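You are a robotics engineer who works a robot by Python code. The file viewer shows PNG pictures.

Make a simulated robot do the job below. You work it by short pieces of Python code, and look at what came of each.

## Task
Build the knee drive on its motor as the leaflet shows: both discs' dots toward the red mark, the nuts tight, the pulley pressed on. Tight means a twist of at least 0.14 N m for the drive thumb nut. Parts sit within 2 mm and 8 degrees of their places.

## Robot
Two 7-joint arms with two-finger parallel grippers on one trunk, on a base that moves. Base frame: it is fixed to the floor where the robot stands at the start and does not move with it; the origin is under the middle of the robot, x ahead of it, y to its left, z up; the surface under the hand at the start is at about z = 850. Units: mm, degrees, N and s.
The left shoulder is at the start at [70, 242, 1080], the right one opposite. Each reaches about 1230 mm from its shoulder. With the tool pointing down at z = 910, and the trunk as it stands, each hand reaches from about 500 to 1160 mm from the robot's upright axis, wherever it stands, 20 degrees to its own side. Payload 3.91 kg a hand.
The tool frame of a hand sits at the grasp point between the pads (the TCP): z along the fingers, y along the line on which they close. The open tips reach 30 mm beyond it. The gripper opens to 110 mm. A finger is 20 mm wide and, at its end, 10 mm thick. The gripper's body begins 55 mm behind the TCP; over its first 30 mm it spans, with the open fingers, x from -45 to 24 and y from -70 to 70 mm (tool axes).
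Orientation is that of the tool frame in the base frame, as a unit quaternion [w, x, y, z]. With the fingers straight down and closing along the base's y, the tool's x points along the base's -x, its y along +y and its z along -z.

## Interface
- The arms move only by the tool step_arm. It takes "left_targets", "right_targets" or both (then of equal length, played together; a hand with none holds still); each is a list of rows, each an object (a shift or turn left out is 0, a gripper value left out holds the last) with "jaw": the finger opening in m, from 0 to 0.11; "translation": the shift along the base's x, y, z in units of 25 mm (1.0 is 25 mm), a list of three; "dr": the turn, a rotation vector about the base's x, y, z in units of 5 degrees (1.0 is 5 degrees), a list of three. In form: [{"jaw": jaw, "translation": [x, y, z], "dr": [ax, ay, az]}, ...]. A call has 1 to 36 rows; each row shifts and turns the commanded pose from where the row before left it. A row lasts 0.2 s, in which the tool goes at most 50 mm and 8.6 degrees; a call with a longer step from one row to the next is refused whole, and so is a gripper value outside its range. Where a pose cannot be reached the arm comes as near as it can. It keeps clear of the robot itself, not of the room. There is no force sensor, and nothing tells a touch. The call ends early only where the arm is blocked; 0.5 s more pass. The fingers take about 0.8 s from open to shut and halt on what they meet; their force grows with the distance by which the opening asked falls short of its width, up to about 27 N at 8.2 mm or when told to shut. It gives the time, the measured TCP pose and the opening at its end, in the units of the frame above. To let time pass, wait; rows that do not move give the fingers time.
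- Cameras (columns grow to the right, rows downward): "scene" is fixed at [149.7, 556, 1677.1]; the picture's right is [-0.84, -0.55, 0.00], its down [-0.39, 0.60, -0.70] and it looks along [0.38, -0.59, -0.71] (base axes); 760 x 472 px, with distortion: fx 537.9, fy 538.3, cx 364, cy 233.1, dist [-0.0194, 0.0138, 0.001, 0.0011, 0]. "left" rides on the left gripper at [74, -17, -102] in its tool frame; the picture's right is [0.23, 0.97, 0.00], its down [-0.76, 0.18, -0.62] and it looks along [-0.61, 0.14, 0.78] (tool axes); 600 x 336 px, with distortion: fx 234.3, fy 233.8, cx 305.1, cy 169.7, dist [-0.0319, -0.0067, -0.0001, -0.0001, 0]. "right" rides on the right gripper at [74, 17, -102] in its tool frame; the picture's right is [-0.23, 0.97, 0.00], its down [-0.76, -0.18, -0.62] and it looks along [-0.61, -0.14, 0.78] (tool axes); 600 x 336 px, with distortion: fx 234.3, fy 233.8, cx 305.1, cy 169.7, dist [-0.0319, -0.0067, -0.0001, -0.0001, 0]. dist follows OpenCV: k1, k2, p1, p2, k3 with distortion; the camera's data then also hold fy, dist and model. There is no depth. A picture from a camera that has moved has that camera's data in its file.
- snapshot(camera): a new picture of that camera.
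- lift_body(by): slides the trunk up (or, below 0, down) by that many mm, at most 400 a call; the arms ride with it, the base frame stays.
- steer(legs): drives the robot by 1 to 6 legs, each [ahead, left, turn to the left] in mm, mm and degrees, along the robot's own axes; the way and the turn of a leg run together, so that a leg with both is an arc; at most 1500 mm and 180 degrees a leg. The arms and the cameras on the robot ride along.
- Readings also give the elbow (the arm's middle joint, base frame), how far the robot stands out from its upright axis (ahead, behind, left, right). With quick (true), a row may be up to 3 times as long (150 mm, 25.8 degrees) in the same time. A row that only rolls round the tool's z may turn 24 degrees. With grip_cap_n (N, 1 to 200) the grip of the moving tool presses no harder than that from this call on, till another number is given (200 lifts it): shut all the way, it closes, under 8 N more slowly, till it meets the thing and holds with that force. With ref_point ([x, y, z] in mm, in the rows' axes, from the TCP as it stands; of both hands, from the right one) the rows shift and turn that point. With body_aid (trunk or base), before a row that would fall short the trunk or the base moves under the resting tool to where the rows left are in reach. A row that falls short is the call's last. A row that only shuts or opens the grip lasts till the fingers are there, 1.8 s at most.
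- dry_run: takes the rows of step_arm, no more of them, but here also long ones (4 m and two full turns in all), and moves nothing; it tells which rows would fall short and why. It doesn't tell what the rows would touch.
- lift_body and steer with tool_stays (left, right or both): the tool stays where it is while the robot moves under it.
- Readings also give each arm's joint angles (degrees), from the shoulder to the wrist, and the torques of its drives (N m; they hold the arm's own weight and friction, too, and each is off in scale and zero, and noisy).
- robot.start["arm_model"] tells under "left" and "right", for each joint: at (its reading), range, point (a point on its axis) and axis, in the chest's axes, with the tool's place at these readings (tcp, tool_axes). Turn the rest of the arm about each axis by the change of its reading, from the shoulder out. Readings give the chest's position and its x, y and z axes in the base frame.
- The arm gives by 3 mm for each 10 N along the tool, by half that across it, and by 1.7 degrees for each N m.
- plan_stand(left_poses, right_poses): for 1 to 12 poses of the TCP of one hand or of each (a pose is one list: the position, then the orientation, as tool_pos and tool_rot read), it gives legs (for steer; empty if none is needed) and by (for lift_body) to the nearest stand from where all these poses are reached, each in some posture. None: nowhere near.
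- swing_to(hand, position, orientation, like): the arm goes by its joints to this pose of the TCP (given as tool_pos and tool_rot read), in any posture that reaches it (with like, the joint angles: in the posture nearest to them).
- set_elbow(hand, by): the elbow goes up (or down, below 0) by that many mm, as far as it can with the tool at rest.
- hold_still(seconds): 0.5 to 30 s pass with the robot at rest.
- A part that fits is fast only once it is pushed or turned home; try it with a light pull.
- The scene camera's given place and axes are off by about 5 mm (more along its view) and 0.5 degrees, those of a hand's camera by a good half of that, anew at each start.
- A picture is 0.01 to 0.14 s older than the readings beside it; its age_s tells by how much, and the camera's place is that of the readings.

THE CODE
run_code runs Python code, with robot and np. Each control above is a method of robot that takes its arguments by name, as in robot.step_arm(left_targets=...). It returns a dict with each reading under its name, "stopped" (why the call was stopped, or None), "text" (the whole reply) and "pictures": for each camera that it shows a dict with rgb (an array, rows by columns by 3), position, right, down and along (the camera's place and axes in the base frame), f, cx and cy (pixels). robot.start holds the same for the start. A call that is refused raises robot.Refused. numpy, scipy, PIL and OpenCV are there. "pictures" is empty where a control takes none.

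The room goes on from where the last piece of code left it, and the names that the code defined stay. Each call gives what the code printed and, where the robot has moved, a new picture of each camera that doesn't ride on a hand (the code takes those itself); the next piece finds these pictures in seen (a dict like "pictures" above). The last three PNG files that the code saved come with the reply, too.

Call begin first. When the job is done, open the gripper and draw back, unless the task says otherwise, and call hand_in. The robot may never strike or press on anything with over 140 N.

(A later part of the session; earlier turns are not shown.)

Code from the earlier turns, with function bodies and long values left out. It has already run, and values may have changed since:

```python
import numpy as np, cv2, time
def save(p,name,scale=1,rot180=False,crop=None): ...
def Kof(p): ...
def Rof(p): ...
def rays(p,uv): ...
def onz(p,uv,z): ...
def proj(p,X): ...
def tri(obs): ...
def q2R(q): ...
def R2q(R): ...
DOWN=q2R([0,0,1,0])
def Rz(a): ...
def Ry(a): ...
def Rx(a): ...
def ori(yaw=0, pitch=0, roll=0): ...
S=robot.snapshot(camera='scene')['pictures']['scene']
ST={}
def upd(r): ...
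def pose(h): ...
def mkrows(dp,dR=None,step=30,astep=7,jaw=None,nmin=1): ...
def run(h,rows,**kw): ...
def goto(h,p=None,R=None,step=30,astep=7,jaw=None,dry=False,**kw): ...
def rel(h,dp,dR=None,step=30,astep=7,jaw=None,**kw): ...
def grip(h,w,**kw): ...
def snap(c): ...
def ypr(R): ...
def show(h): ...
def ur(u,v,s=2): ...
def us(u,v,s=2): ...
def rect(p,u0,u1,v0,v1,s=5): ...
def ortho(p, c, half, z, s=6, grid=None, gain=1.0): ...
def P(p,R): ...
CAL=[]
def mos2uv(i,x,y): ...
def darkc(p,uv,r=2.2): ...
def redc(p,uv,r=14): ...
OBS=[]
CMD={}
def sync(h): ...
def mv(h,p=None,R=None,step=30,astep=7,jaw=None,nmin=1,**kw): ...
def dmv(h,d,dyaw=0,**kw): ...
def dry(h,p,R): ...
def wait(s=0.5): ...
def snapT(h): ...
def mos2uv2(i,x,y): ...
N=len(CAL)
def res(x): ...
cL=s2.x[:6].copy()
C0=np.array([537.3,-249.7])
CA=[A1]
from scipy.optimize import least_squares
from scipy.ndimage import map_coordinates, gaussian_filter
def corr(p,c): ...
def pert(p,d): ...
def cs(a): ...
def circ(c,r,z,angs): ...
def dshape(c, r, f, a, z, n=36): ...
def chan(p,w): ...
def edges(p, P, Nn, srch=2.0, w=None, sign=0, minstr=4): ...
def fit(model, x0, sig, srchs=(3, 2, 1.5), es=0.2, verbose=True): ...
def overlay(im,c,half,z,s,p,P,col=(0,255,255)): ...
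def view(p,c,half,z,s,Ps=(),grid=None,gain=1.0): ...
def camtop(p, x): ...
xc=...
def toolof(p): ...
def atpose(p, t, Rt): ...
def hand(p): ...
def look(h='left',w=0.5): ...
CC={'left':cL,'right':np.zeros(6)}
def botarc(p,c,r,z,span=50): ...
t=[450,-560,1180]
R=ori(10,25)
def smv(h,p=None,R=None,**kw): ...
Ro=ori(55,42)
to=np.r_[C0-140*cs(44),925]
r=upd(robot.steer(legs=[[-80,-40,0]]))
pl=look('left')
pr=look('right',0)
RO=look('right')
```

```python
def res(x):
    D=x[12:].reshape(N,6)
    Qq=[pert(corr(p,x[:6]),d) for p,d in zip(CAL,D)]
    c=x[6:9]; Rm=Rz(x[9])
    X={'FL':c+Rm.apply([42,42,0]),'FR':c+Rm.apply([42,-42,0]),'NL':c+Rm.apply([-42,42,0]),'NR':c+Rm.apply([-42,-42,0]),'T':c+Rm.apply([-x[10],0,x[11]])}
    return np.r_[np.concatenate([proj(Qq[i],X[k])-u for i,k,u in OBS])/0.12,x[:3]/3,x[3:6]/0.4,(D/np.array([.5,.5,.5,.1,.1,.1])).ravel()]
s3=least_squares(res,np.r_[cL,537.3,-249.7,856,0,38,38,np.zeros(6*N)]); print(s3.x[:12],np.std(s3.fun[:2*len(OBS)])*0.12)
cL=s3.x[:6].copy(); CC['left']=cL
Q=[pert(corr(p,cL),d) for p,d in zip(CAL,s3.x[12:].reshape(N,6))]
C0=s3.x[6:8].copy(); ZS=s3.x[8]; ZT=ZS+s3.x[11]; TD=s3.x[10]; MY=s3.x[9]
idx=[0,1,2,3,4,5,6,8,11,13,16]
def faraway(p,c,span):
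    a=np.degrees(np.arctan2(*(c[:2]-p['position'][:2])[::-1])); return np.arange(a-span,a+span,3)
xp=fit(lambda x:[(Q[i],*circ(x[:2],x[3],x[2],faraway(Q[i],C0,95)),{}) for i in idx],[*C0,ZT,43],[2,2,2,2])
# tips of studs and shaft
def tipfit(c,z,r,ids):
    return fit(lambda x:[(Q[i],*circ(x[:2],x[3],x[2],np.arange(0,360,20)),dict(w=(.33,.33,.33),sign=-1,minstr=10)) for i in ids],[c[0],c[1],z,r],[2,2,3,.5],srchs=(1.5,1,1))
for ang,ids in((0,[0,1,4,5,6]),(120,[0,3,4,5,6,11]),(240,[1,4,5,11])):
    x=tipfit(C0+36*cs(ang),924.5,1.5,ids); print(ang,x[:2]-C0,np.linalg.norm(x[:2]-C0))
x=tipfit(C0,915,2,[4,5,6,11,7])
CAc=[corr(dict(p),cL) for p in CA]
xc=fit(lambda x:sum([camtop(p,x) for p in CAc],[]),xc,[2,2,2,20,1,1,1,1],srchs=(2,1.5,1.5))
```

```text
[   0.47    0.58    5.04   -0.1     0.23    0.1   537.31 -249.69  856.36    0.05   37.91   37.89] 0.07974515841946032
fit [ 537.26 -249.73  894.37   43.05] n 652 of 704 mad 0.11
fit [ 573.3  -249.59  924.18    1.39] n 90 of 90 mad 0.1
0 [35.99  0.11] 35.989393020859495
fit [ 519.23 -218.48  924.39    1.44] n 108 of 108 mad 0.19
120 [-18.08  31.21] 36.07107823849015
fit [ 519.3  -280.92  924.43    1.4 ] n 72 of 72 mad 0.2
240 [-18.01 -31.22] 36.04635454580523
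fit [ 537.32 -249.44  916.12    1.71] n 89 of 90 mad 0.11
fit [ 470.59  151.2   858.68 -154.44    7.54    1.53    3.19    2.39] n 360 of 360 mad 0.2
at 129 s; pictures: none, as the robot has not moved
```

```python
lib7=r'''
ZP=894.3; ZSTUD=924.3; ZSH=915.5
SCREWS=[np.r_[C0+np.array([a,b]),ZS] for a in(42,-42) for b in(42,-42)]
TRI=np.r_[C0-[TD,0],ZT]
STUDS=[C0+36*cs(a) for a in(0,120,240)]
def occluded(p,P,cyls=(),m=2.5):
    P=np.asarray(P,float).reshape(-1,3); o=p['position']; t,Rt=toolof(p); w=p.get('w',ST[p['h']+'_width'])
    s=np.linspace(0.1,0.985,150)[None,:,None]; G=o+(P-o)[:,None,:]*s
    H=Rt.inv().apply((G-t).reshape(-1,3)).reshape(G.shape)
    ay=abs(H[...,1]); th=np.where(H[...,2]>5,10,17)
    oc=((abs(H[...,0])<11+m)&(ay>w/2-m)&(ay<w/2+th+m)&(H[...,2]<30+m))|((H[...,2]<-50)&(H[...,0]<28))
    for c,r,z0,z1 in cyls:
        oc|=(np.hypot(G[...,0]-c[0],G[...,1]-c[1])<r+m*0.6)&(G[...,2]>z0)&(G[...,2]<z1)
    u=proj(p,P); out=(u[:,0]<6)|(u[:,0]>593)|(u[:,1]<5)|(u[:,1]>330)
    return oc.any(1)|out
MCYL=[]
def loc(p,held=None,off=None,verbose=True,sp=1.5,sr=0.13):
    # held: (radius, z0, z1) relative to the TCP
    p=pert(p,np.r_[OFF[p['h']] if off is None else off,0,0,0]); t,Rt=toolof(p)
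    cyl=[(c,2.5,ZP,ZSTUD) for c in STUDS]+list(MCYL)
    if held: cyl.append((t[:2],held[0],t[2]+held[1],t[2]+held[2]))
    pts=[]
    d=np.zeros(6)
    if not occluded(p,TRI,cyl,4)[0]:
        u=redc(p,proj(p,TRI),10); u=redc(p,u,9); pts.append((TRI,u,0.15))
        sh=u-proj(p,TRI)
    else: sh=np.zeros(2)
    for X in SCREWS:
        if not occluded(p,X,cyl+[(C0,43,ZP-5,ZP)],3)[0]:
            pts.append((X,darkc(p,proj(p,X)+sh),0.15))
    P,Nn=circ(C0,43.03,ZP,np.arange(0,360,3))
    v=P[:,:2]-p['position'][:2]; far=(v*Nn[:,:2]).sum(1)>0
    k=far&~occluded(p,P+[0,0,.01],cyl); P,Nn=P[k],Nn[k]
    sig=np.array([sp]*3+[sr]*3)
    E=None
    for srch in (None,2,1.2):
        if srch and len(P): E=edges(pert(p,d),P,Nn,srch)
        def res(d):
            q=pert(p,d); r=[(proj(q,X)-u)/s for X,u,s in pts]
            if E is not None: r.append((((proj(q,P)-E[0])*E[1]).sum(1))[E[2]]/0.4)
            return np.concatenate(r+[d/sig])
        s=least_squares(res,d,loss='soft_l1',x_scale=sig); d=s.x
    q=pert(p,d); t,Rt=toolof(q)
    sd=np.sqrt(np.diag(np.linalg.inv(s.jac.T@s.jac)))
    if verbose: print('loc tool',t,'ypr',ypr(Rt),'| -cmd',t-p['cmd'][0],'| d',d[:3],'sd',sd[:3],'pts',[np.round(np.linalg.norm(proj(q,X)-u),2).item() for X,u,s_ in pts],'edge',0 if E is None else int(E[2].sum()))
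    return q
OFF={'left':np.zeros(3),'right':np.zeros(3)}
def look(h='left',w=0.7):
    if w: wait(w)
    p=corr(snapT(h),CC[h]); p['w']=ST[h+'_width']; return p
'''
open('lib7.py','w').write(lib7); exec(lib7)
smv('left',[450,50,985],ori(-20))
smv('left',[537.3,-251.2,985],ori(3))
smv('left',[537.3,-251.2,962],ori(3),step=10)
p=look(); q=loc(p,(8,-32,-23),sp=3); show('left')
save(view(q,C0,55,ZP,8,[circ(C0,43,ZP,np.arange(0,360,4))[0],np.array(SCREWS+[TRI]+[np.r_[c,ZSTUD] for c in STUDS]+[np.r_[C0,ZSH]])]),'o.png')
RO=look('right',0); save(RO,'r.png',5,True,(200,100,400,260))
```

```text
loc tool [ 537.4  -251.13  961.6 ] ypr [ 3.18 -0.1  -0.13] | -cmd [ 0.1   0.07 -0.4 ] | d [-2.58 -0.48  0.47] sd [0.34 0.37 0.23] pts [0.07, 0.11, 0.15] edge 41
left [ 537.3 -251.6  961.4] ypr [ 3.21 -0.12 -0.11] w 14.1 q [90.5, 8.7, -98.9, 103.2, 88.1, -80.9, 97.7] t 136.6
at 137 s; pictures: scene, o.png, r.png
```

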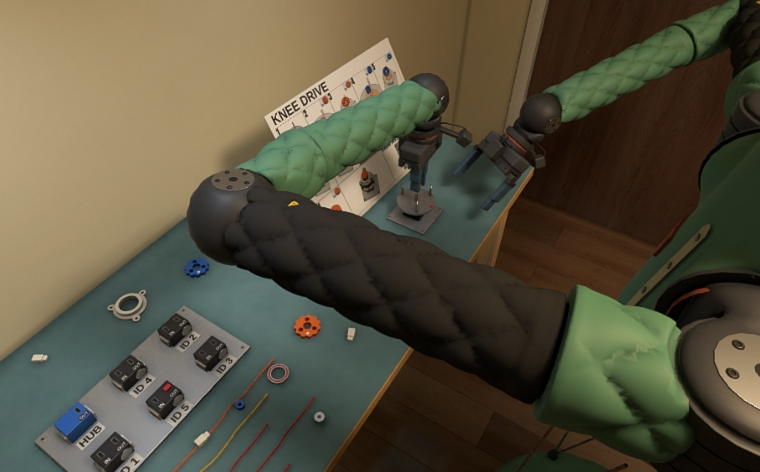

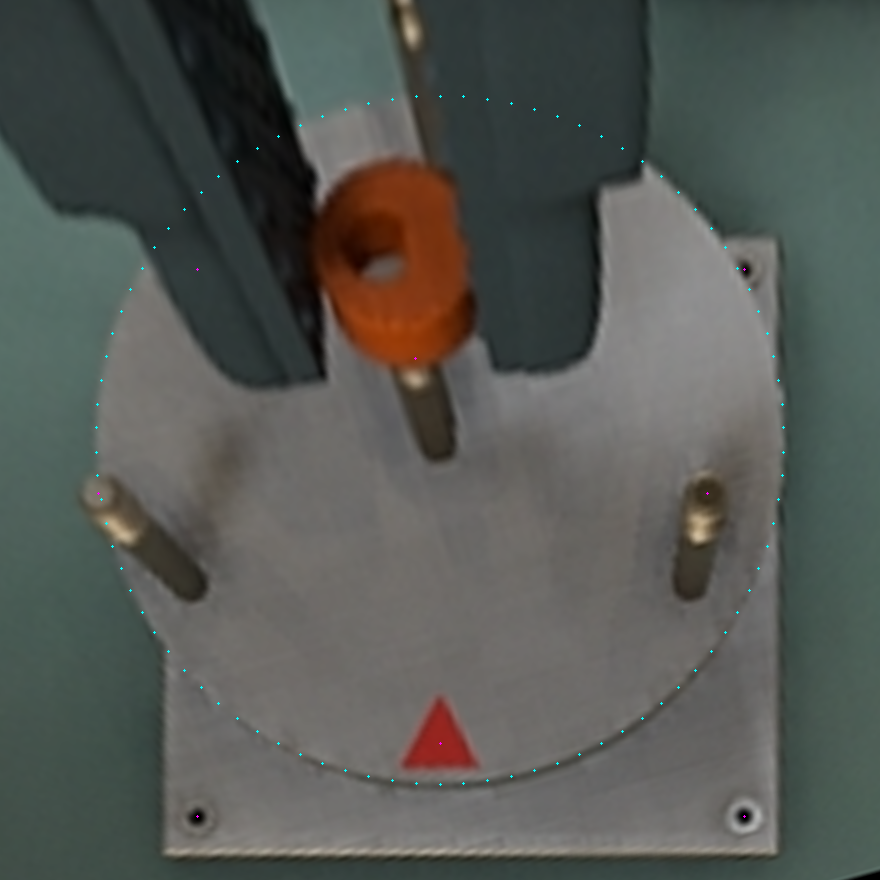

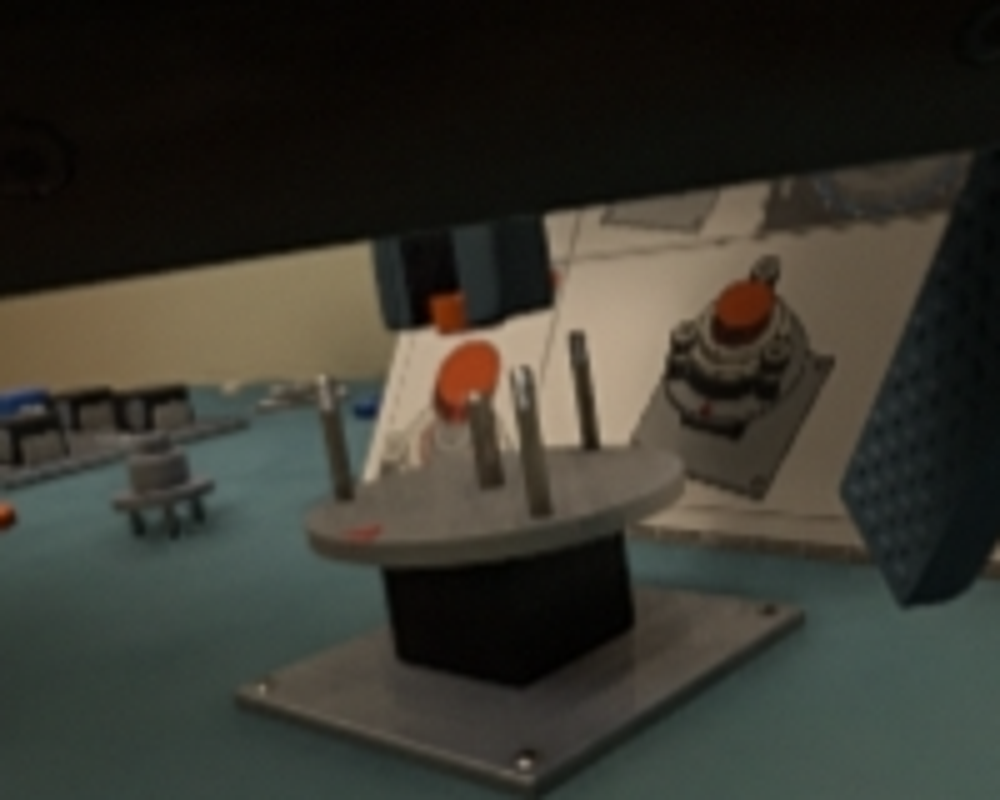

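```python
lib8=r'''
def side(p,c,hw,z0,z1,s=10,Ps=(),gain=1.6,grid=5):
    v=np.asarray(c[:2])-p['position'][:2]; v/=np.linalg.norm(v); e=np.array([v[1],-v[0],0]); c3=np.r_[c[:2],0]
    U,Z=np.meshgrid(-hw+(np.arange(int(2*hw*s))+.5)/s,z1-(np.arange(int((z1-z0)*s))+.5)/s)
    X=c3+U[...,None]*e+Z[...,None]*np.array([0,0,1.])
    uv=proj(p,X.reshape(-1,3)).reshape(U.shape+(2,)).astype(np.float32)
    im=cv2.remap(p['rgb'],uv[...,0],uv[...,1],cv2.INTER_CUBIC); im=np.ascontiguousarray(np.clip(im*gain,0,255).astype(np.uint8))
    n=np.r_[v,0]; o=p['position']
    for P,col in zip(Ps,[(0,255,255),(255,0,255),(0,255,0),(255,255,0),(255,255,255)]*3):
        P=np.asarray(P,float).reshape(-1,3); Y=o+(P-o)*(((c3-o)@n)/((P-o)@n))[:,None]
        for y in Y: cv2.circle(im,(int(round(((y-c3)@e+hw)*s-.5)),int(round((z1-y[2])*s-.5))),1,col,-1)
    if grid:
        for z in np.arange(np.ceil(z0/grid)*grid,z1,grid):
            r=int((z1-z)*s); cv2.line(im,(0,r),(10,r),(255,255,0),1); cv2.putText(im,str(int(z)),(12,r+4),0,0.4,(255,255,0),1)
    return im
def vsil(p,c,r,zs):
    v=np.asarray(c[:2])-p['position'][:2]; v/=np.linalg.norm(v); e=np.array([v[1],-v[0],0])
    zs=np.asarray(zs,float); P=[np.c_[np.tile(c[:2]+sg*r*e[:2],(len(zs),1)),zs] for sg in(-1,1)]
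    return np.r_[P[0],P[1]],np.r_[np.tile(-e,(len(zs),1)),np.tile(e,(len(zs),1))]
def edges(p,P,Nn,srch=2.0,w=None,sign=0,minstr=4,T=None):
    a=chan(p,w); u=proj(p,P)
    T=np.cross(Nn,[0,0,1.]) if T is None else np.asarray(T,float)
    t=proj(p,P+0.1*T)-u; t/=np.linalg.norm(t,axis=1,keepdims=True)
    n=np.c_[-t[:,1],t[:,0]]; n*=np.sign(((proj(p,P+0.1*Nn)-u)*n).sum(1))[:,None]
    d=np.arange(-srch-1,srch+1.01,0.1)
    pr=0
    for o in(-0.6,0,0.6):
        G=u[:,None,:]+d[None,:,None]*n[:,None,:]+o*t[:,None,:]
        pr=pr+np.stack([map_coordinates(a[...,k],[G[...,1],G[...,0]],order=3,mode='nearest') for k in range(a.shape[2])],-1)/3
    g=pr[:,12:]-pr[:,:-12]; dd=d[6:-6]
    g=np.linalg.norm(g,axis=2) if sign==0 else g[...,0]*sign
    k=g.argmax(1); st=g.max(1)
    ok=(k>1)&(k<len(dd)-2)&(st>minstr)&(u[:,0]>3)&(u[:,0]<a.shape[1]-4)&(u[:,1]>3)&(u[:,1]<a.shape[0]-4)
    return u+dd[k][:,None]*n,n,ok
def seg(a,b,n,N):
    a=np.array(a,float); b=np.array(b,float); return a+(b-a)*np.linspace(0.08,0.92,n)[:,None],np.tile(np.array(N,float),(n,1))
def motorwire():
    return [np.r_[circ(C0,43,ZP,np.arange(0,360,4))[0],np.concatenate([circ(c,1.5,ZSTUD,np.arange(0,360,60))[0] for c in STUDS]),np.array(SCREWS+[TRI])]]
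'''
open('lib8.py','w').write(lib8); exec(lib8)
def zr(x,y): return np.array([400-x/5-0.5,260-y/5-0.5])
PT=[(SCREWS[2],zr(265,689)),(SCREWS[3],zr(527,759)),(SCREWS[1],zr(768,609)),(TRI,zr(364,534)),(np.r_[STUDS[1],ZSTUD],zr(326,377)),(np.r_[STUDS[2],ZSTUD],zr(520,368)),(np.r_[STUDS[0],ZSTUD],zr(576,333)),(np.r_[STUDS[1],ZP],zr(344,497)),(np.r_[STUDS[2],ZP],zr(540,513)),(np.r_[STUDS[0],ZP],zr(591,447)),(np.r_[C0,ZP],zr(491,485))]
sg=np.array([4,4,4,.4,.4,.4])
so=least_squares(lambda d:np.r_[np.concatenate([proj(pert(RO,d),X)-u for X,u in PT])/0.3,d/sg],np.zeros(6)); print(so.x,so.fun[:-6]*0.3)
RO1=pert(RO,so.x)
# store as right-camera correction
CC['right']=np.r_[Rof(RO).T@so.x[:3],Rof(RO).T@so.x[3:]]; print(CC['right'])
h=hand(p)
def camheld(h,x):
    o=dict(w=(1,-1,0),sign=-1)
    return [(h,*circ(x[:2],7.6,x[2],np.arange(-45,50,6)),o),(h,*circ(x[:2],7.6,x[2]-8,np.arange(150,240,6)),o)]
xh=fit(lambda x:camheld(h,x),[0,0,-23.6],[2,2,.001])
t,Rt=toolof(q); Rh=Rt*DOWN.inv()
cw=t+Rh.apply(xh)
im1=view(h,(0,0),(16,16),-23.6,20,[np.concatenate([m[1] for m in camheld(h,xh)]),camtop(h,[*xh,-93,7.6,1.5,3.25,2.4])[1][1],dshape(xh[:2]-1.5*cs(-93),3.25,2.4,-93,xh[2]-8)[0]],5,1.5)
im2=side(RO1,C0,32,890,954,10,motorwire()+[np.r_[circ(cw,7.6,cw[2],np.arange(0,360,10))[0],circ(cw,7.6,cw[2]-8,np.arange(0,360,10))[0]]])
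save(np.hstack([im1,im2]),'o.png')
```

```text
[ 3.8   3.55 -1.53  0.16 -0.13 -0.25] [ 0.13  1.4  -0.14  0.55 -0.5   0.23  0.03 -0.09  0.76  0.23  0.21  0.16  0.15  0.45 -0.1  -0.86 -0.23 -0.84 -0.18 -0.76 -0.11 -0.51]
[-0.43 -0.53  5.38 -0.24 -0.21  0.06]
fit [ -0.2    0.22 -23.6 ] n 31 of 31 mad 0.1
at 137 s; pictures: o.png
```

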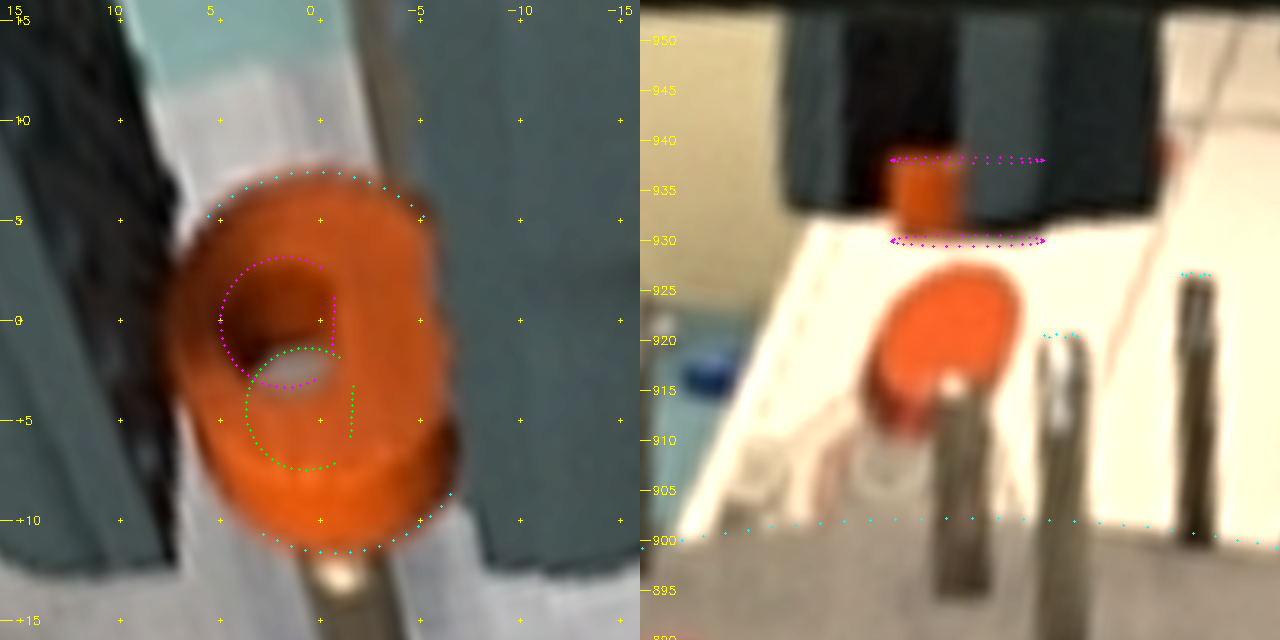

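```python
def obs():
    return look('right',0)
def both(name,held,zh,half=16,zr_=(890,954),Ps=(),Ph=(),w=0.7):
    p=look(w=w); q=loc(p,held); r=obs()
    s_=320/half
    im1=view(hand(p),(0,0),half,zh,s_,Ph,5 if half<30 else 10,1.4)
    im2=side(r,C0,(zr_[1]-zr_[0])/2,zr_[0],zr_[1],640/(zr_[1]-zr_[0]),motorwire()+list(Ps),1.3)
    n=min(len(im1),len(im2)); save(np.hstack([im1[:n],im2[:n]]),name); return p,q,r
Ph=[np.concatenate([m[1] for m in camheld(h,xh)])]
dmv('left',[0.3,-0.25,-12],step=5)
p,q,r=both('a.png',(8,-32,-23),-23.6,Ph=Ph)
dmv('left',[0,0,-6],step=1.5)
p,q,r=both('b.png',(8,-32,-23),-23.6,Ph=Ph); show('left'); print(ST['left_joint torques'])
```

```text
loc tool [ 538.37 -250.9   949.37] ypr [ 3.13 -0.12 -0.21] | -cmd [ 0.77  0.55 -0.63] | d [-0.3   0.46  0.99] sd [0.3  0.35 0.22] pts [0.06, 0.16, 0.1] edge 37
loc tool [ 537.85 -251.52  943.65] ypr [ 3.13 -0.11 -0.12] | -cmd [ 0.25 -0.07 -0.35] | d [0.98 0.08 0.83] sd [0.31 0.3  0.21] pts [0.06, 0.11, 0.12] edge 34
left [ 536.6 -251.8  942.7] ypr [ 3.21 -0.12 -0.11] w 14.1 q [89.4, 8.5, -99.7, 102.7, 86.8, -80.3, 97.7] t 139.9
[49.3, -1.63, 19.22, 1.58, 0.01, 0.37, -0.01]
at 140 s; pictures: scene, a.png, b.png
```

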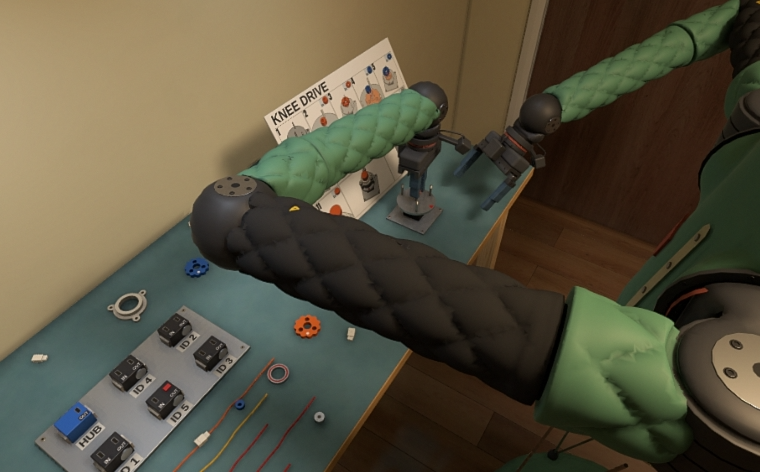

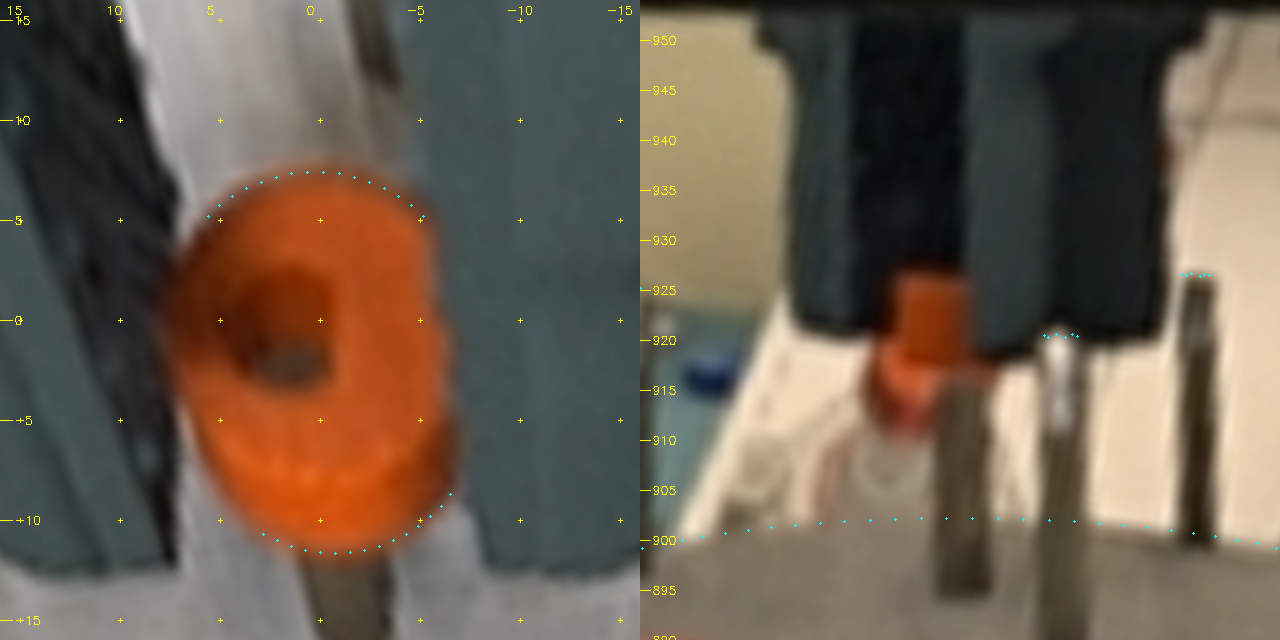

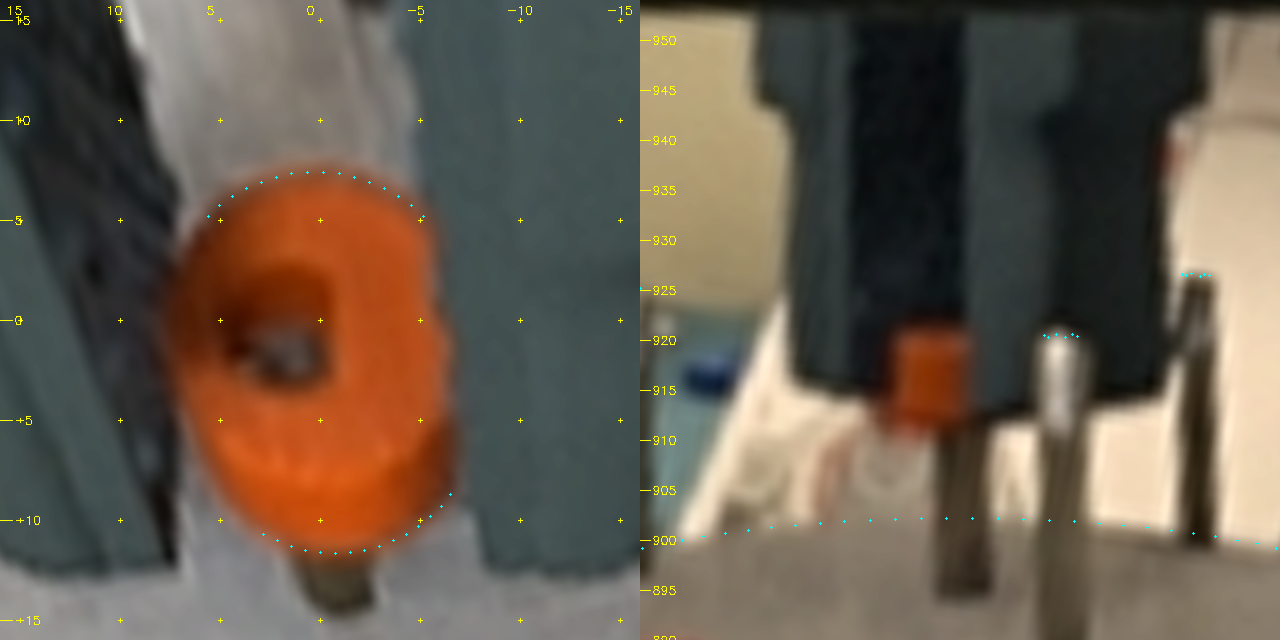

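```python
dmv('left',[-0.1,0,-10],step=2.5)
p,q,r=both('a.png',(8,-32,-23),-23.6,Ph=Ph)
dmv('left',[0,0,-9],step=2)
p,q,r=both('b.png',(8,-32,-23),-23.6,Ph=Ph); show('left'); print(ST['left_joint torques'])
```

```text
loc tool [ 537.62 -251.2   934.28] ypr [ 3.12 -0.01 -0.17] | -cmd [0.12 0.25 0.28] | d [ 0.07 -0.02 -0.15] sd [0.27 0.3  0.2 ] pts [0.02, 0.17, 0.13] edge 33
loc tool [ 537.6  -251.01  925.63] ypr [ 3.13  0.   -0.24] | -cmd [0.1  0.44 0.63] | d [-0.49 -0.4  -0.61] sd [0.25 0.28 0.18] pts [0.08, 0.17, 0.12] edge 35
left [ 537.6 -253.   925.3] ypr [ 2.98 -0.23 -0.22] w 14.1 q [88.2, 8.5, -100.4, 102.4, 85.5, -79.5, 97.6] t 143.8
[47.24, -0.75, 17.21, 0.94, 0.09, -0.04, -0.03]
at 144 s; pictures: scene, a.png, b.png
```

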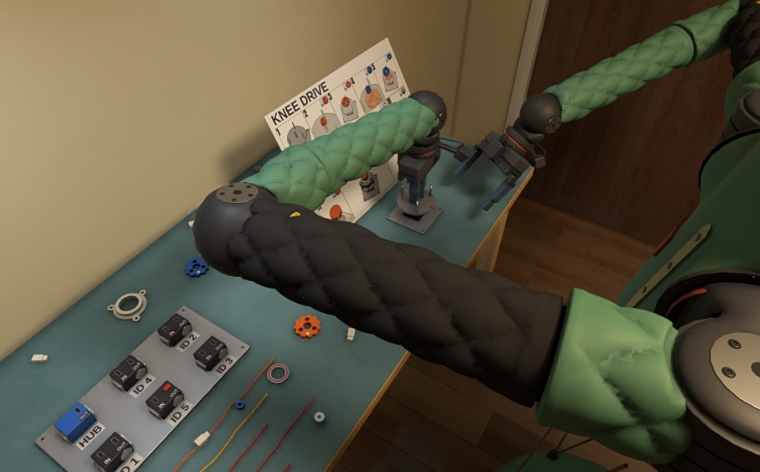

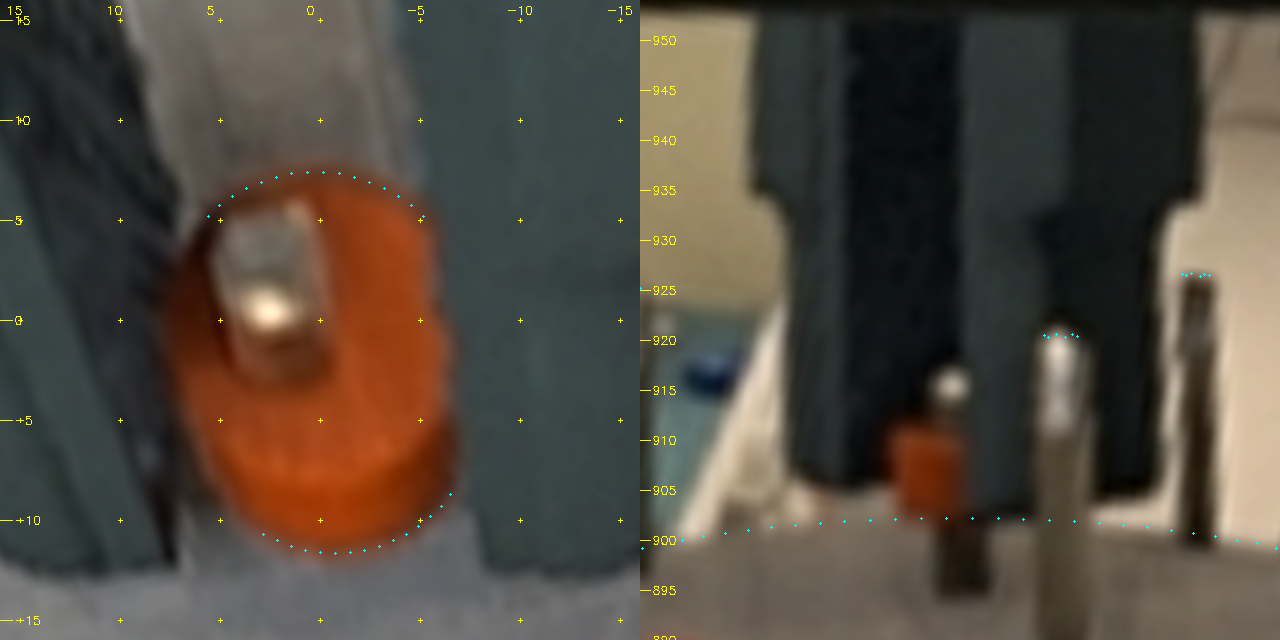

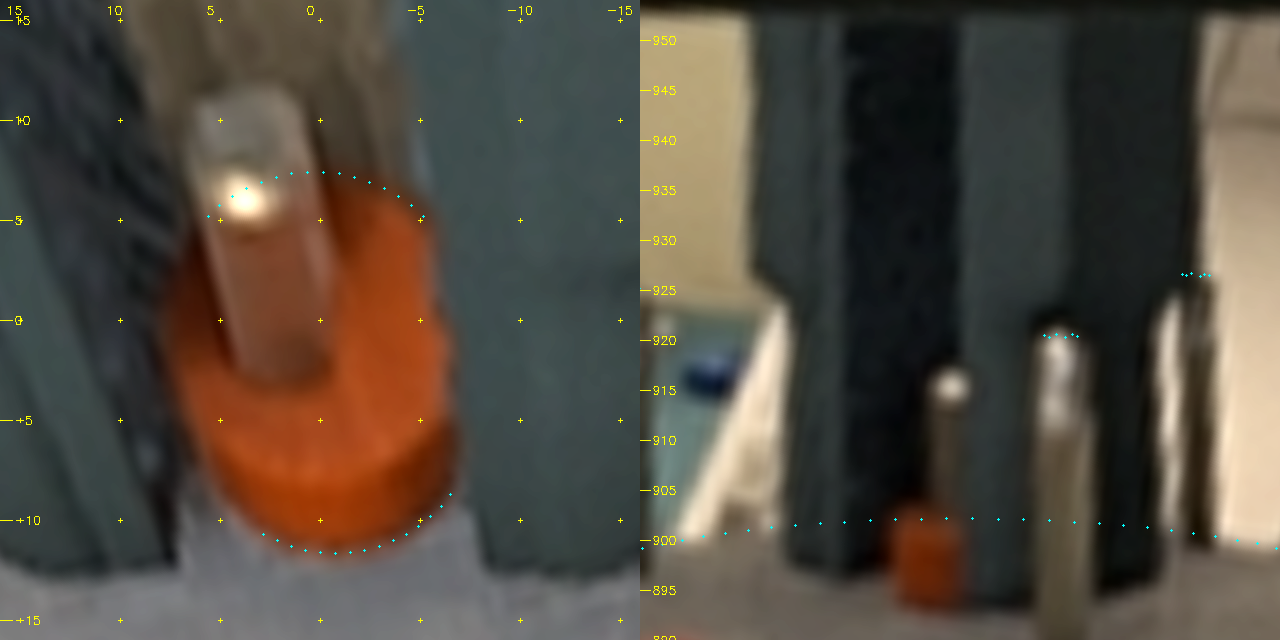

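```python
dmv('left',[0,0,-1.5],step=1)
q=loc(look(),(8,-32,-23))
dmv('left',[0,0,1.2],step=1)
grip('left',24)
dmv('left',[0,0,35],step=8)
grip('left',70)
MCYL=[(C0,9.5,ZP,ZP+8),(C0,3,ZP,916)]
p=look(); q=loc(p); r=obs()
xo=fit(lambda x:[(q,*circ(x[:2],x[3],x[2],np.r_[np.arange(40,330,8)]),dict(w=(1,-1,0),sign=-1))][:0]+[(q,*circ(x[:2],x[3],x[2],np.r_[np.arange(-80,-20,6),np.arange(45,95,6)]),dict(w=(1,-1,0),sign=-1)),(q,*circ(x[:2],x[3],x[2]-8,np.arange(130,260,8)),dict(w=(1,-1,0),sign=-1))],[*(C0+[0,-1.5]),ZP+8,7.6],[2,2,.001,.5]); print(xo[:2]-C0)
save(np.hstack([view(q,C0,16,ZP+8,20,[circ(C0+[0,-1.5],7.6,ZP+8,np.arange(0,360,10))[0]]),side(r,C0,32,880,944,10,motorwire()+[circ(C0+[0,-1.5],7.6,ZP+8,np.arange(0,360,10))[0]],1.3)]),'a.png')
smv('left',[540,-200,1000],ori(0))
smv('left',[555,127,925],ori(0),jaw=80)
D1=look(); save(D1,'l.png',2,True)
```

```text
loc tool [ 537.68 -251.1   925.63] ypr [ 3.13 -0.05 -0.15] | -cmd [0.18 0.35 2.13] | d [-0.51 -0.44 -0.66] sd [0.26 0.28 0.18] pts [0.09, 0.15, 0.12] edge 34
loc tool [ 538.2  -251.61  959.1 ] ypr [3.14 0.09 0.31] | -cmd [ 0.7  -0.16 -0.6 ] | d [-0.59 -0.29 -0.81] sd [0.34 0.33 0.2 ] pts [0.1, 0.11, 0.09] edge 65
fit [ 537.55 -251.17  902.3     7.56] n 34 of 36 mad 0.1
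[ 0.24 -1.48]
at 154 s; pictures: scene, a.png, l.png
```

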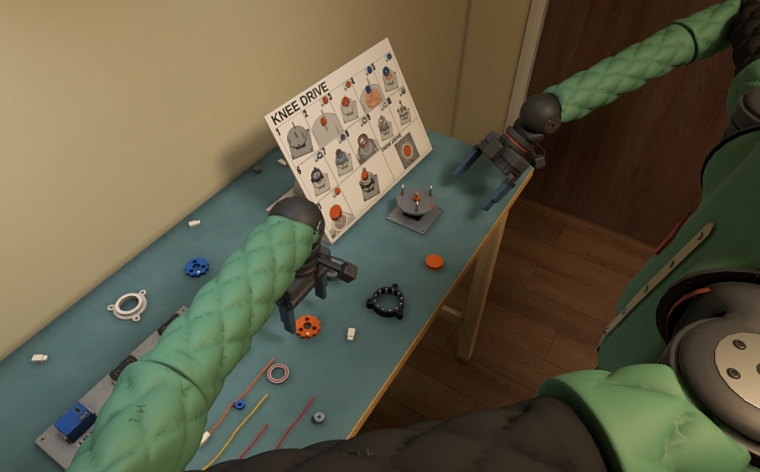

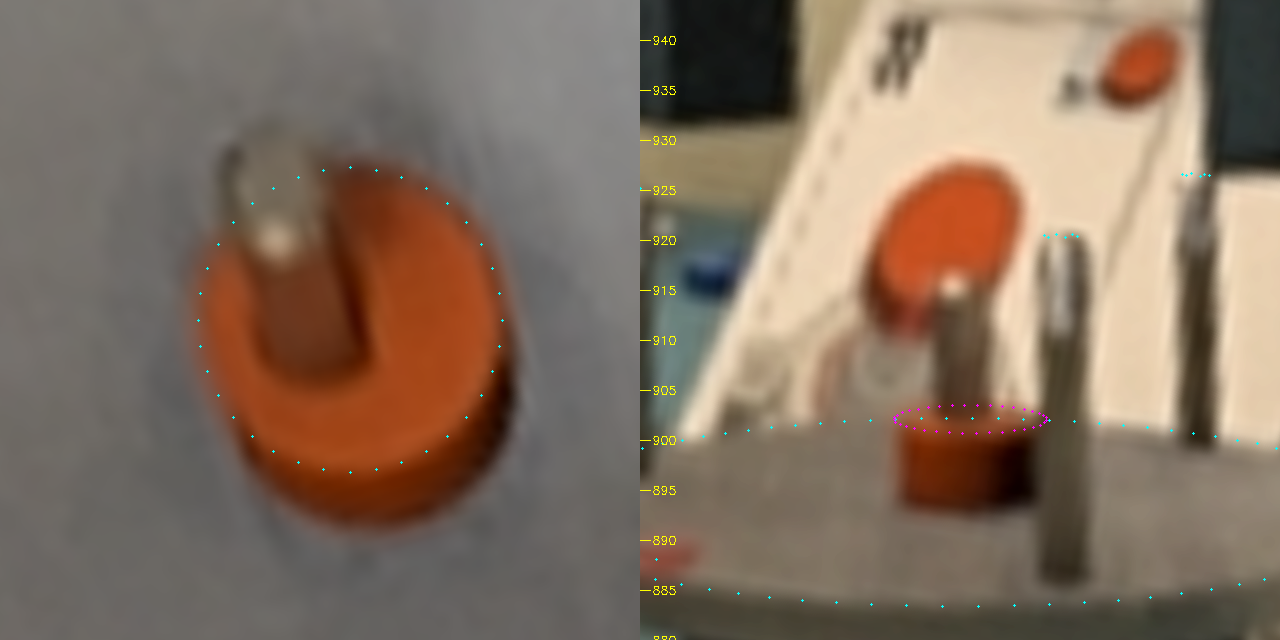

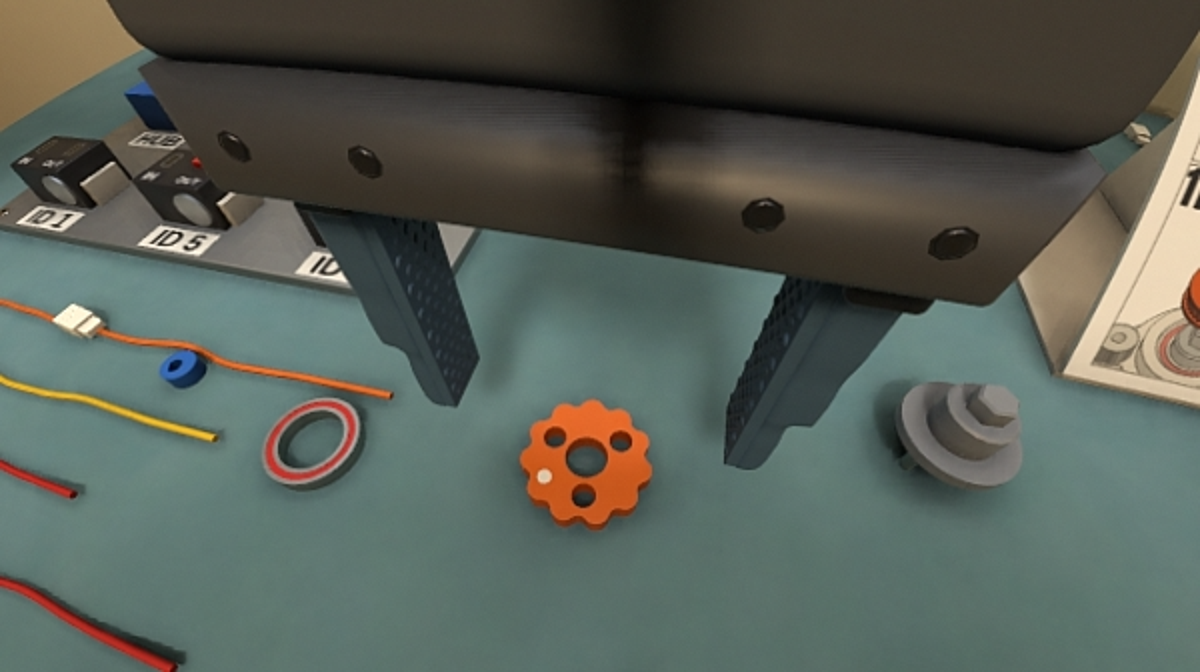

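```python
smv('left',[570,127,915],ori(0,-25)); D2=look()
smv('left',[470,5,935],ori(0,-25),jaw=100); G1=look()
smv('left',[460,5,935],ori(0,0)); G2=look()
cd=onz(D1,ur(586,455),858.3); print(cd)
save(np.hstack([ortho(D1,cd,30,858.3,12,10),ortho(D2,cd,30,858.3,12,10)]),'a.png')
save(np.hstack([ortho(G1,(458,4),48,868,8,10,2.0),ortho(G2,(458,4),48,868,8,10,2.0)]),'b.png')
```

```text
[554.85 129.29 858.3 ]
at 161 s; pictures: scene, a.png, b.png
```

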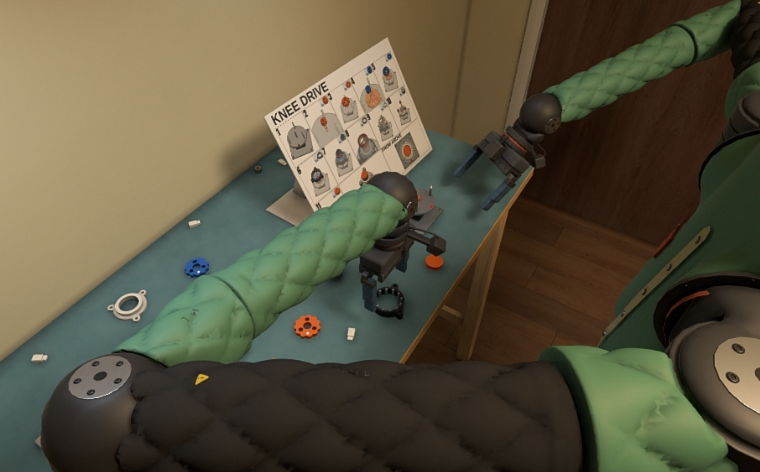

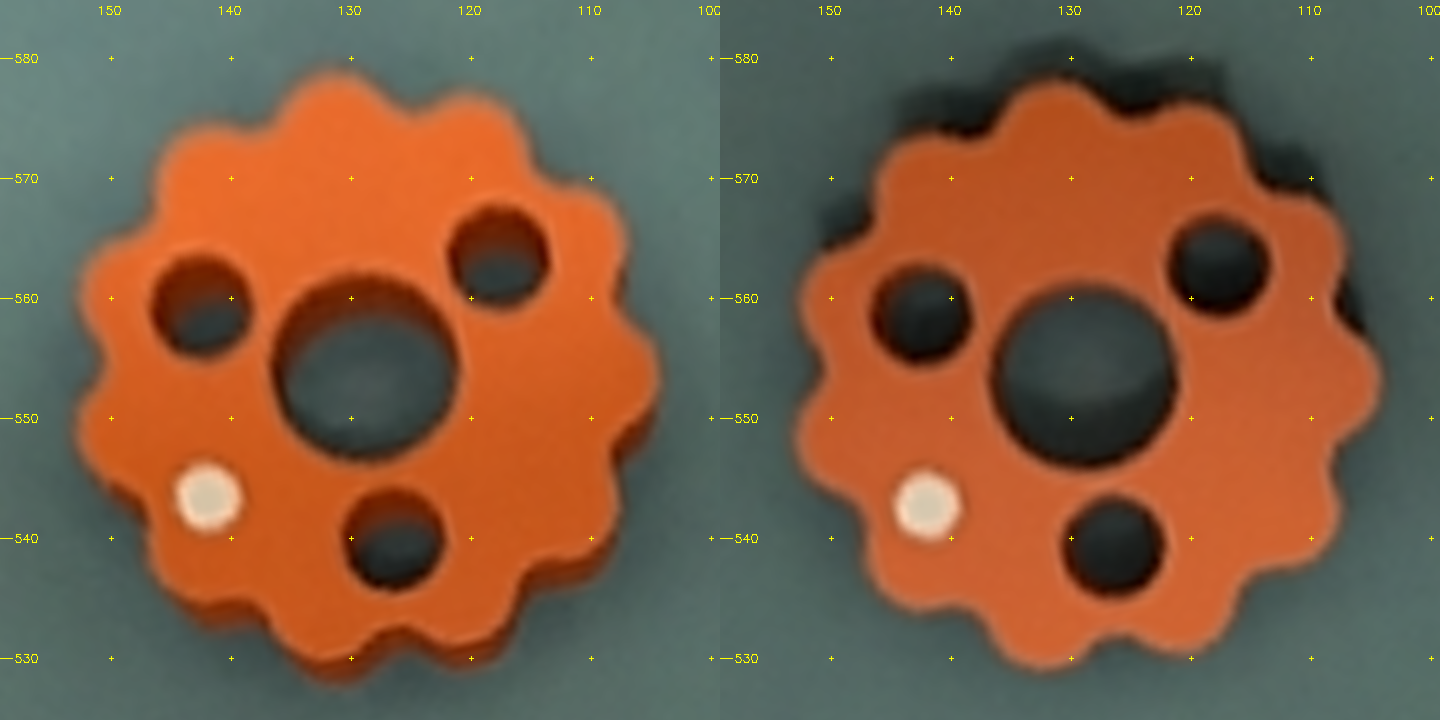

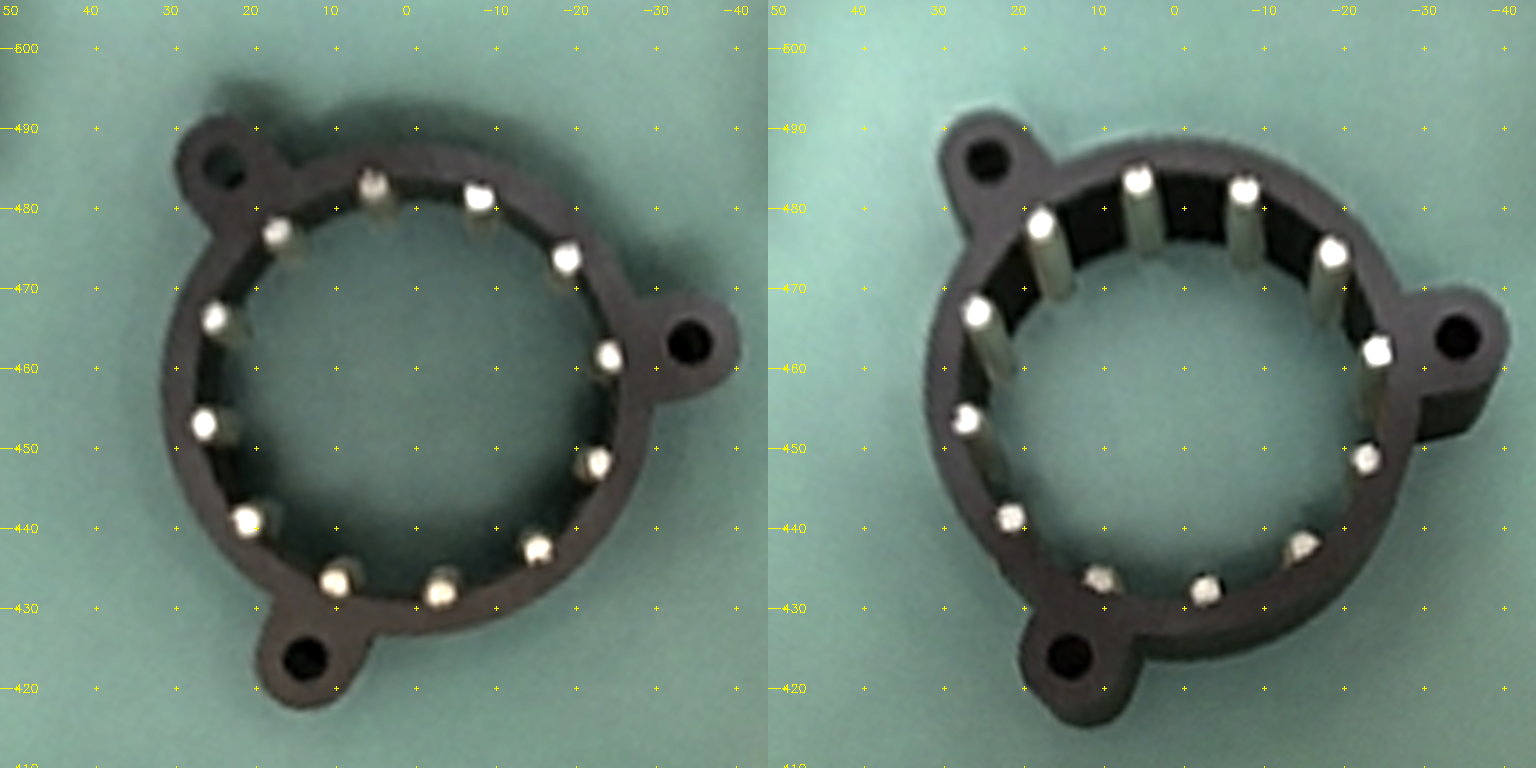

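```python
lib9=r'''
def lobes(c,z,ph,r0,a,b,angs):
    th=np.asarray(angs,float); u=np.radians(11*(th-ph)); r=r0+a*np.cos(u)+b*np.cos(2*u); dr=-11*a*np.sin(u)-22*b*np.sin(2*u)
    er=cs(th); et=cs(th+90); n=er*r[:,None]-et*dr[:,None]; n/=np.linalg.norm(n,axis=1,keepdims=True)
    return np.c_[np.asarray(c[:2])+er*r[:,None],np.full(len(th),z)],np.c_[n,np.zeros(len(th))]
DG=[23.4,1.4,-0.2,7.85,14.3,4.2,17,2.7]
def discmodel(p,x,g,w,lob=90,angs=np.arange(0,360,3),parts='obhd'):
    # x: cx,cy,z,dot angle ; lobe tip at dot-180+lob
    c=np.array(x[:2]); z=x[2]; a=x[3]; o=dict(w=w); L=[]
    if 'o' in parts: L.append((p,*lobes(c,z,a-180+lob,g[0],g[1],g[2],angs),dict(w=w,sign=-1)))
    if 'b' in parts: L.append((p,*circ(c,g[3],z,np.arange(0,360,10)),dict(w=w,sign=1)))
    if 'h' in parts:
        for k in range(3): L.append((p,*circ(c+g[4]*cs(a+180+120*k),g[5],z,np.arange(0,360,20)),dict(w=w,sign=1)))
    if 'd' in parts: L.append((p,*circ(c+g[6]*cs(a),g[7],z+.1,np.arange(0,360,30)),dict(w=(0,1,0),sign=-1)))
    return L
def wire(L): return [np.concatenate([m[1] for m in L])]
'''
open('lib9.py','w').write(lib9); exec(lib9)
WO=(1,0,0)
for p in (D1,D2):
    x=fit(lambda x:discmodel(p,x[:4],x[4:12],WO,x[12]),[554,128.8,858.5,129.5]+DG+[90],[3,3,.001,5]+[1]*8+[5])
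DG=list(x[4:12]); xd=x[:4].copy(); xd[:2]=[554.0,128.8]
smv('left',[520,80,960],ori(-30))
smv('left',[554.0,128.8,910],ori(xd[3]-180),jaw=66); D3=look()
x=fit(lambda x:discmodel(D3,x,DG,WO),xd,[3,3,.001,5])
x=fit(lambda x:discmodel(D3,x,DG,WO)+discmodel(D2,x,DG,WO)+discmodel(D1,x,DG,WO),xd,[3,3,3,5]); xd=x
x=fit(lambda x:discmodel(D3,x,DG,WO),xd,[3,3,3,5]); print(toolof(D3)[0])
save(view(D3,xd,35,x[2],12,wire(discmodel(D3,x,DG,WO)),10),'a.png')
```

```text
fit [554.07 128.88 858.5  129.54  23.24   1.48  -0.18   7.86  14.46   4.27  16.9    2.61  89.97] n 222 of 222 mad 0.09
fit [553.49 128.92 858.5  129.53  23.28   1.47  -0.17   7.85  14.45   4.23  16.91   2.59  90.  ] n 222 of 222 mad 0.08
fit [552.76 129.99 858.5  129.48] n 222 of 222 mad 0.1
fit [553.64 129.22 857.2  129.53] n 666 of 666 mad 0.4
fit [552.66 130.07 858.8  129.48] n 222 of 222 mad 0.1
[551.68 130.95 908.15]
at 164 s; pictures: scene, a.png
```

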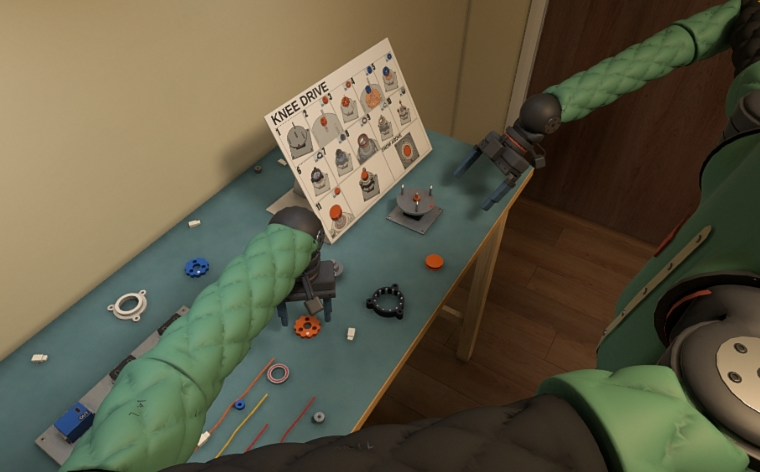

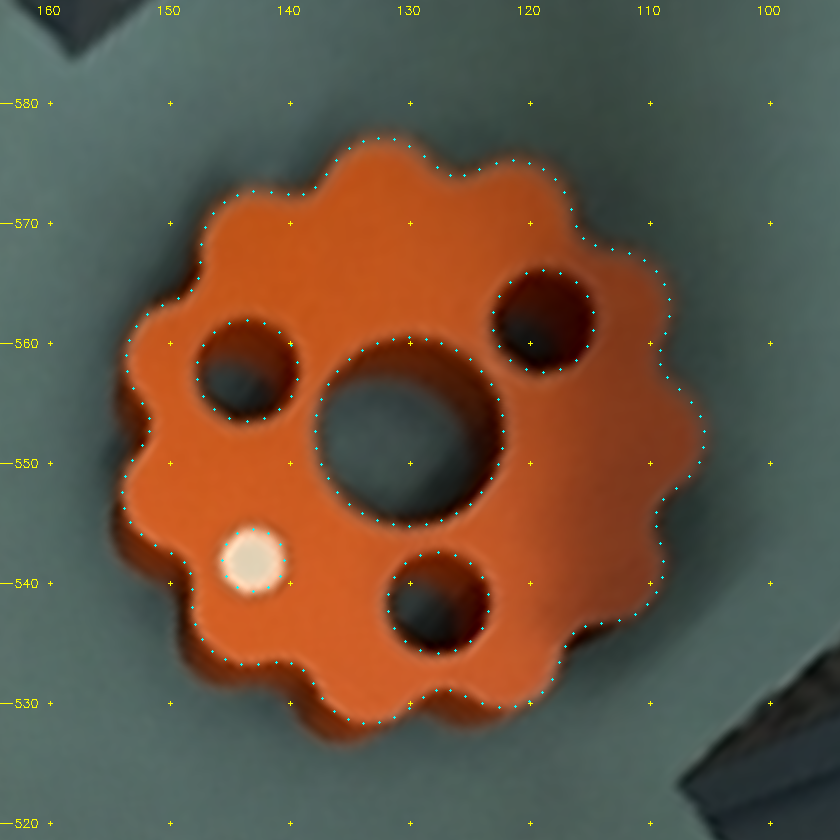

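```python
DG=[23.33,1.48,-0.18,7.87,14.5,4.26,17,2.61]
dmv('left',[1.0,-0.9,-24],step=6,jaw=60)
p=look(); h=hand(p); print(toolof(p)[0]); show('left')
x=fit(lambda x:discmodel(h,x,DG,WO,parts='hd'),[0,0,-26,180],[3,3,3,5])
x=fit(lambda x:discmodel(h,x,DG,WO),x,[3,3,3,5])
save(view(h,(0,0),(35,45),x[2],10,wire(discmodel(h,x,DG,WO)),10,1.3),'a.png')
```

```text
[552.56 128.45 884.04]
left [553.  127.5 885.2] ypr [-50.31  -0.15   0.06] w 59.6 q [89.3, 47.8, -108.2, 120.4, 79.6, -74.2, 23.9] t 166.3
fit [ -0.31   0.63 -25.94 179.73] n 66 of 66 mad 0.09
fit [ -0.18   0.65 -26.17 179.74] n 222 of 222 mad 0.1
at 166 s; pictures: scene, a.png
```

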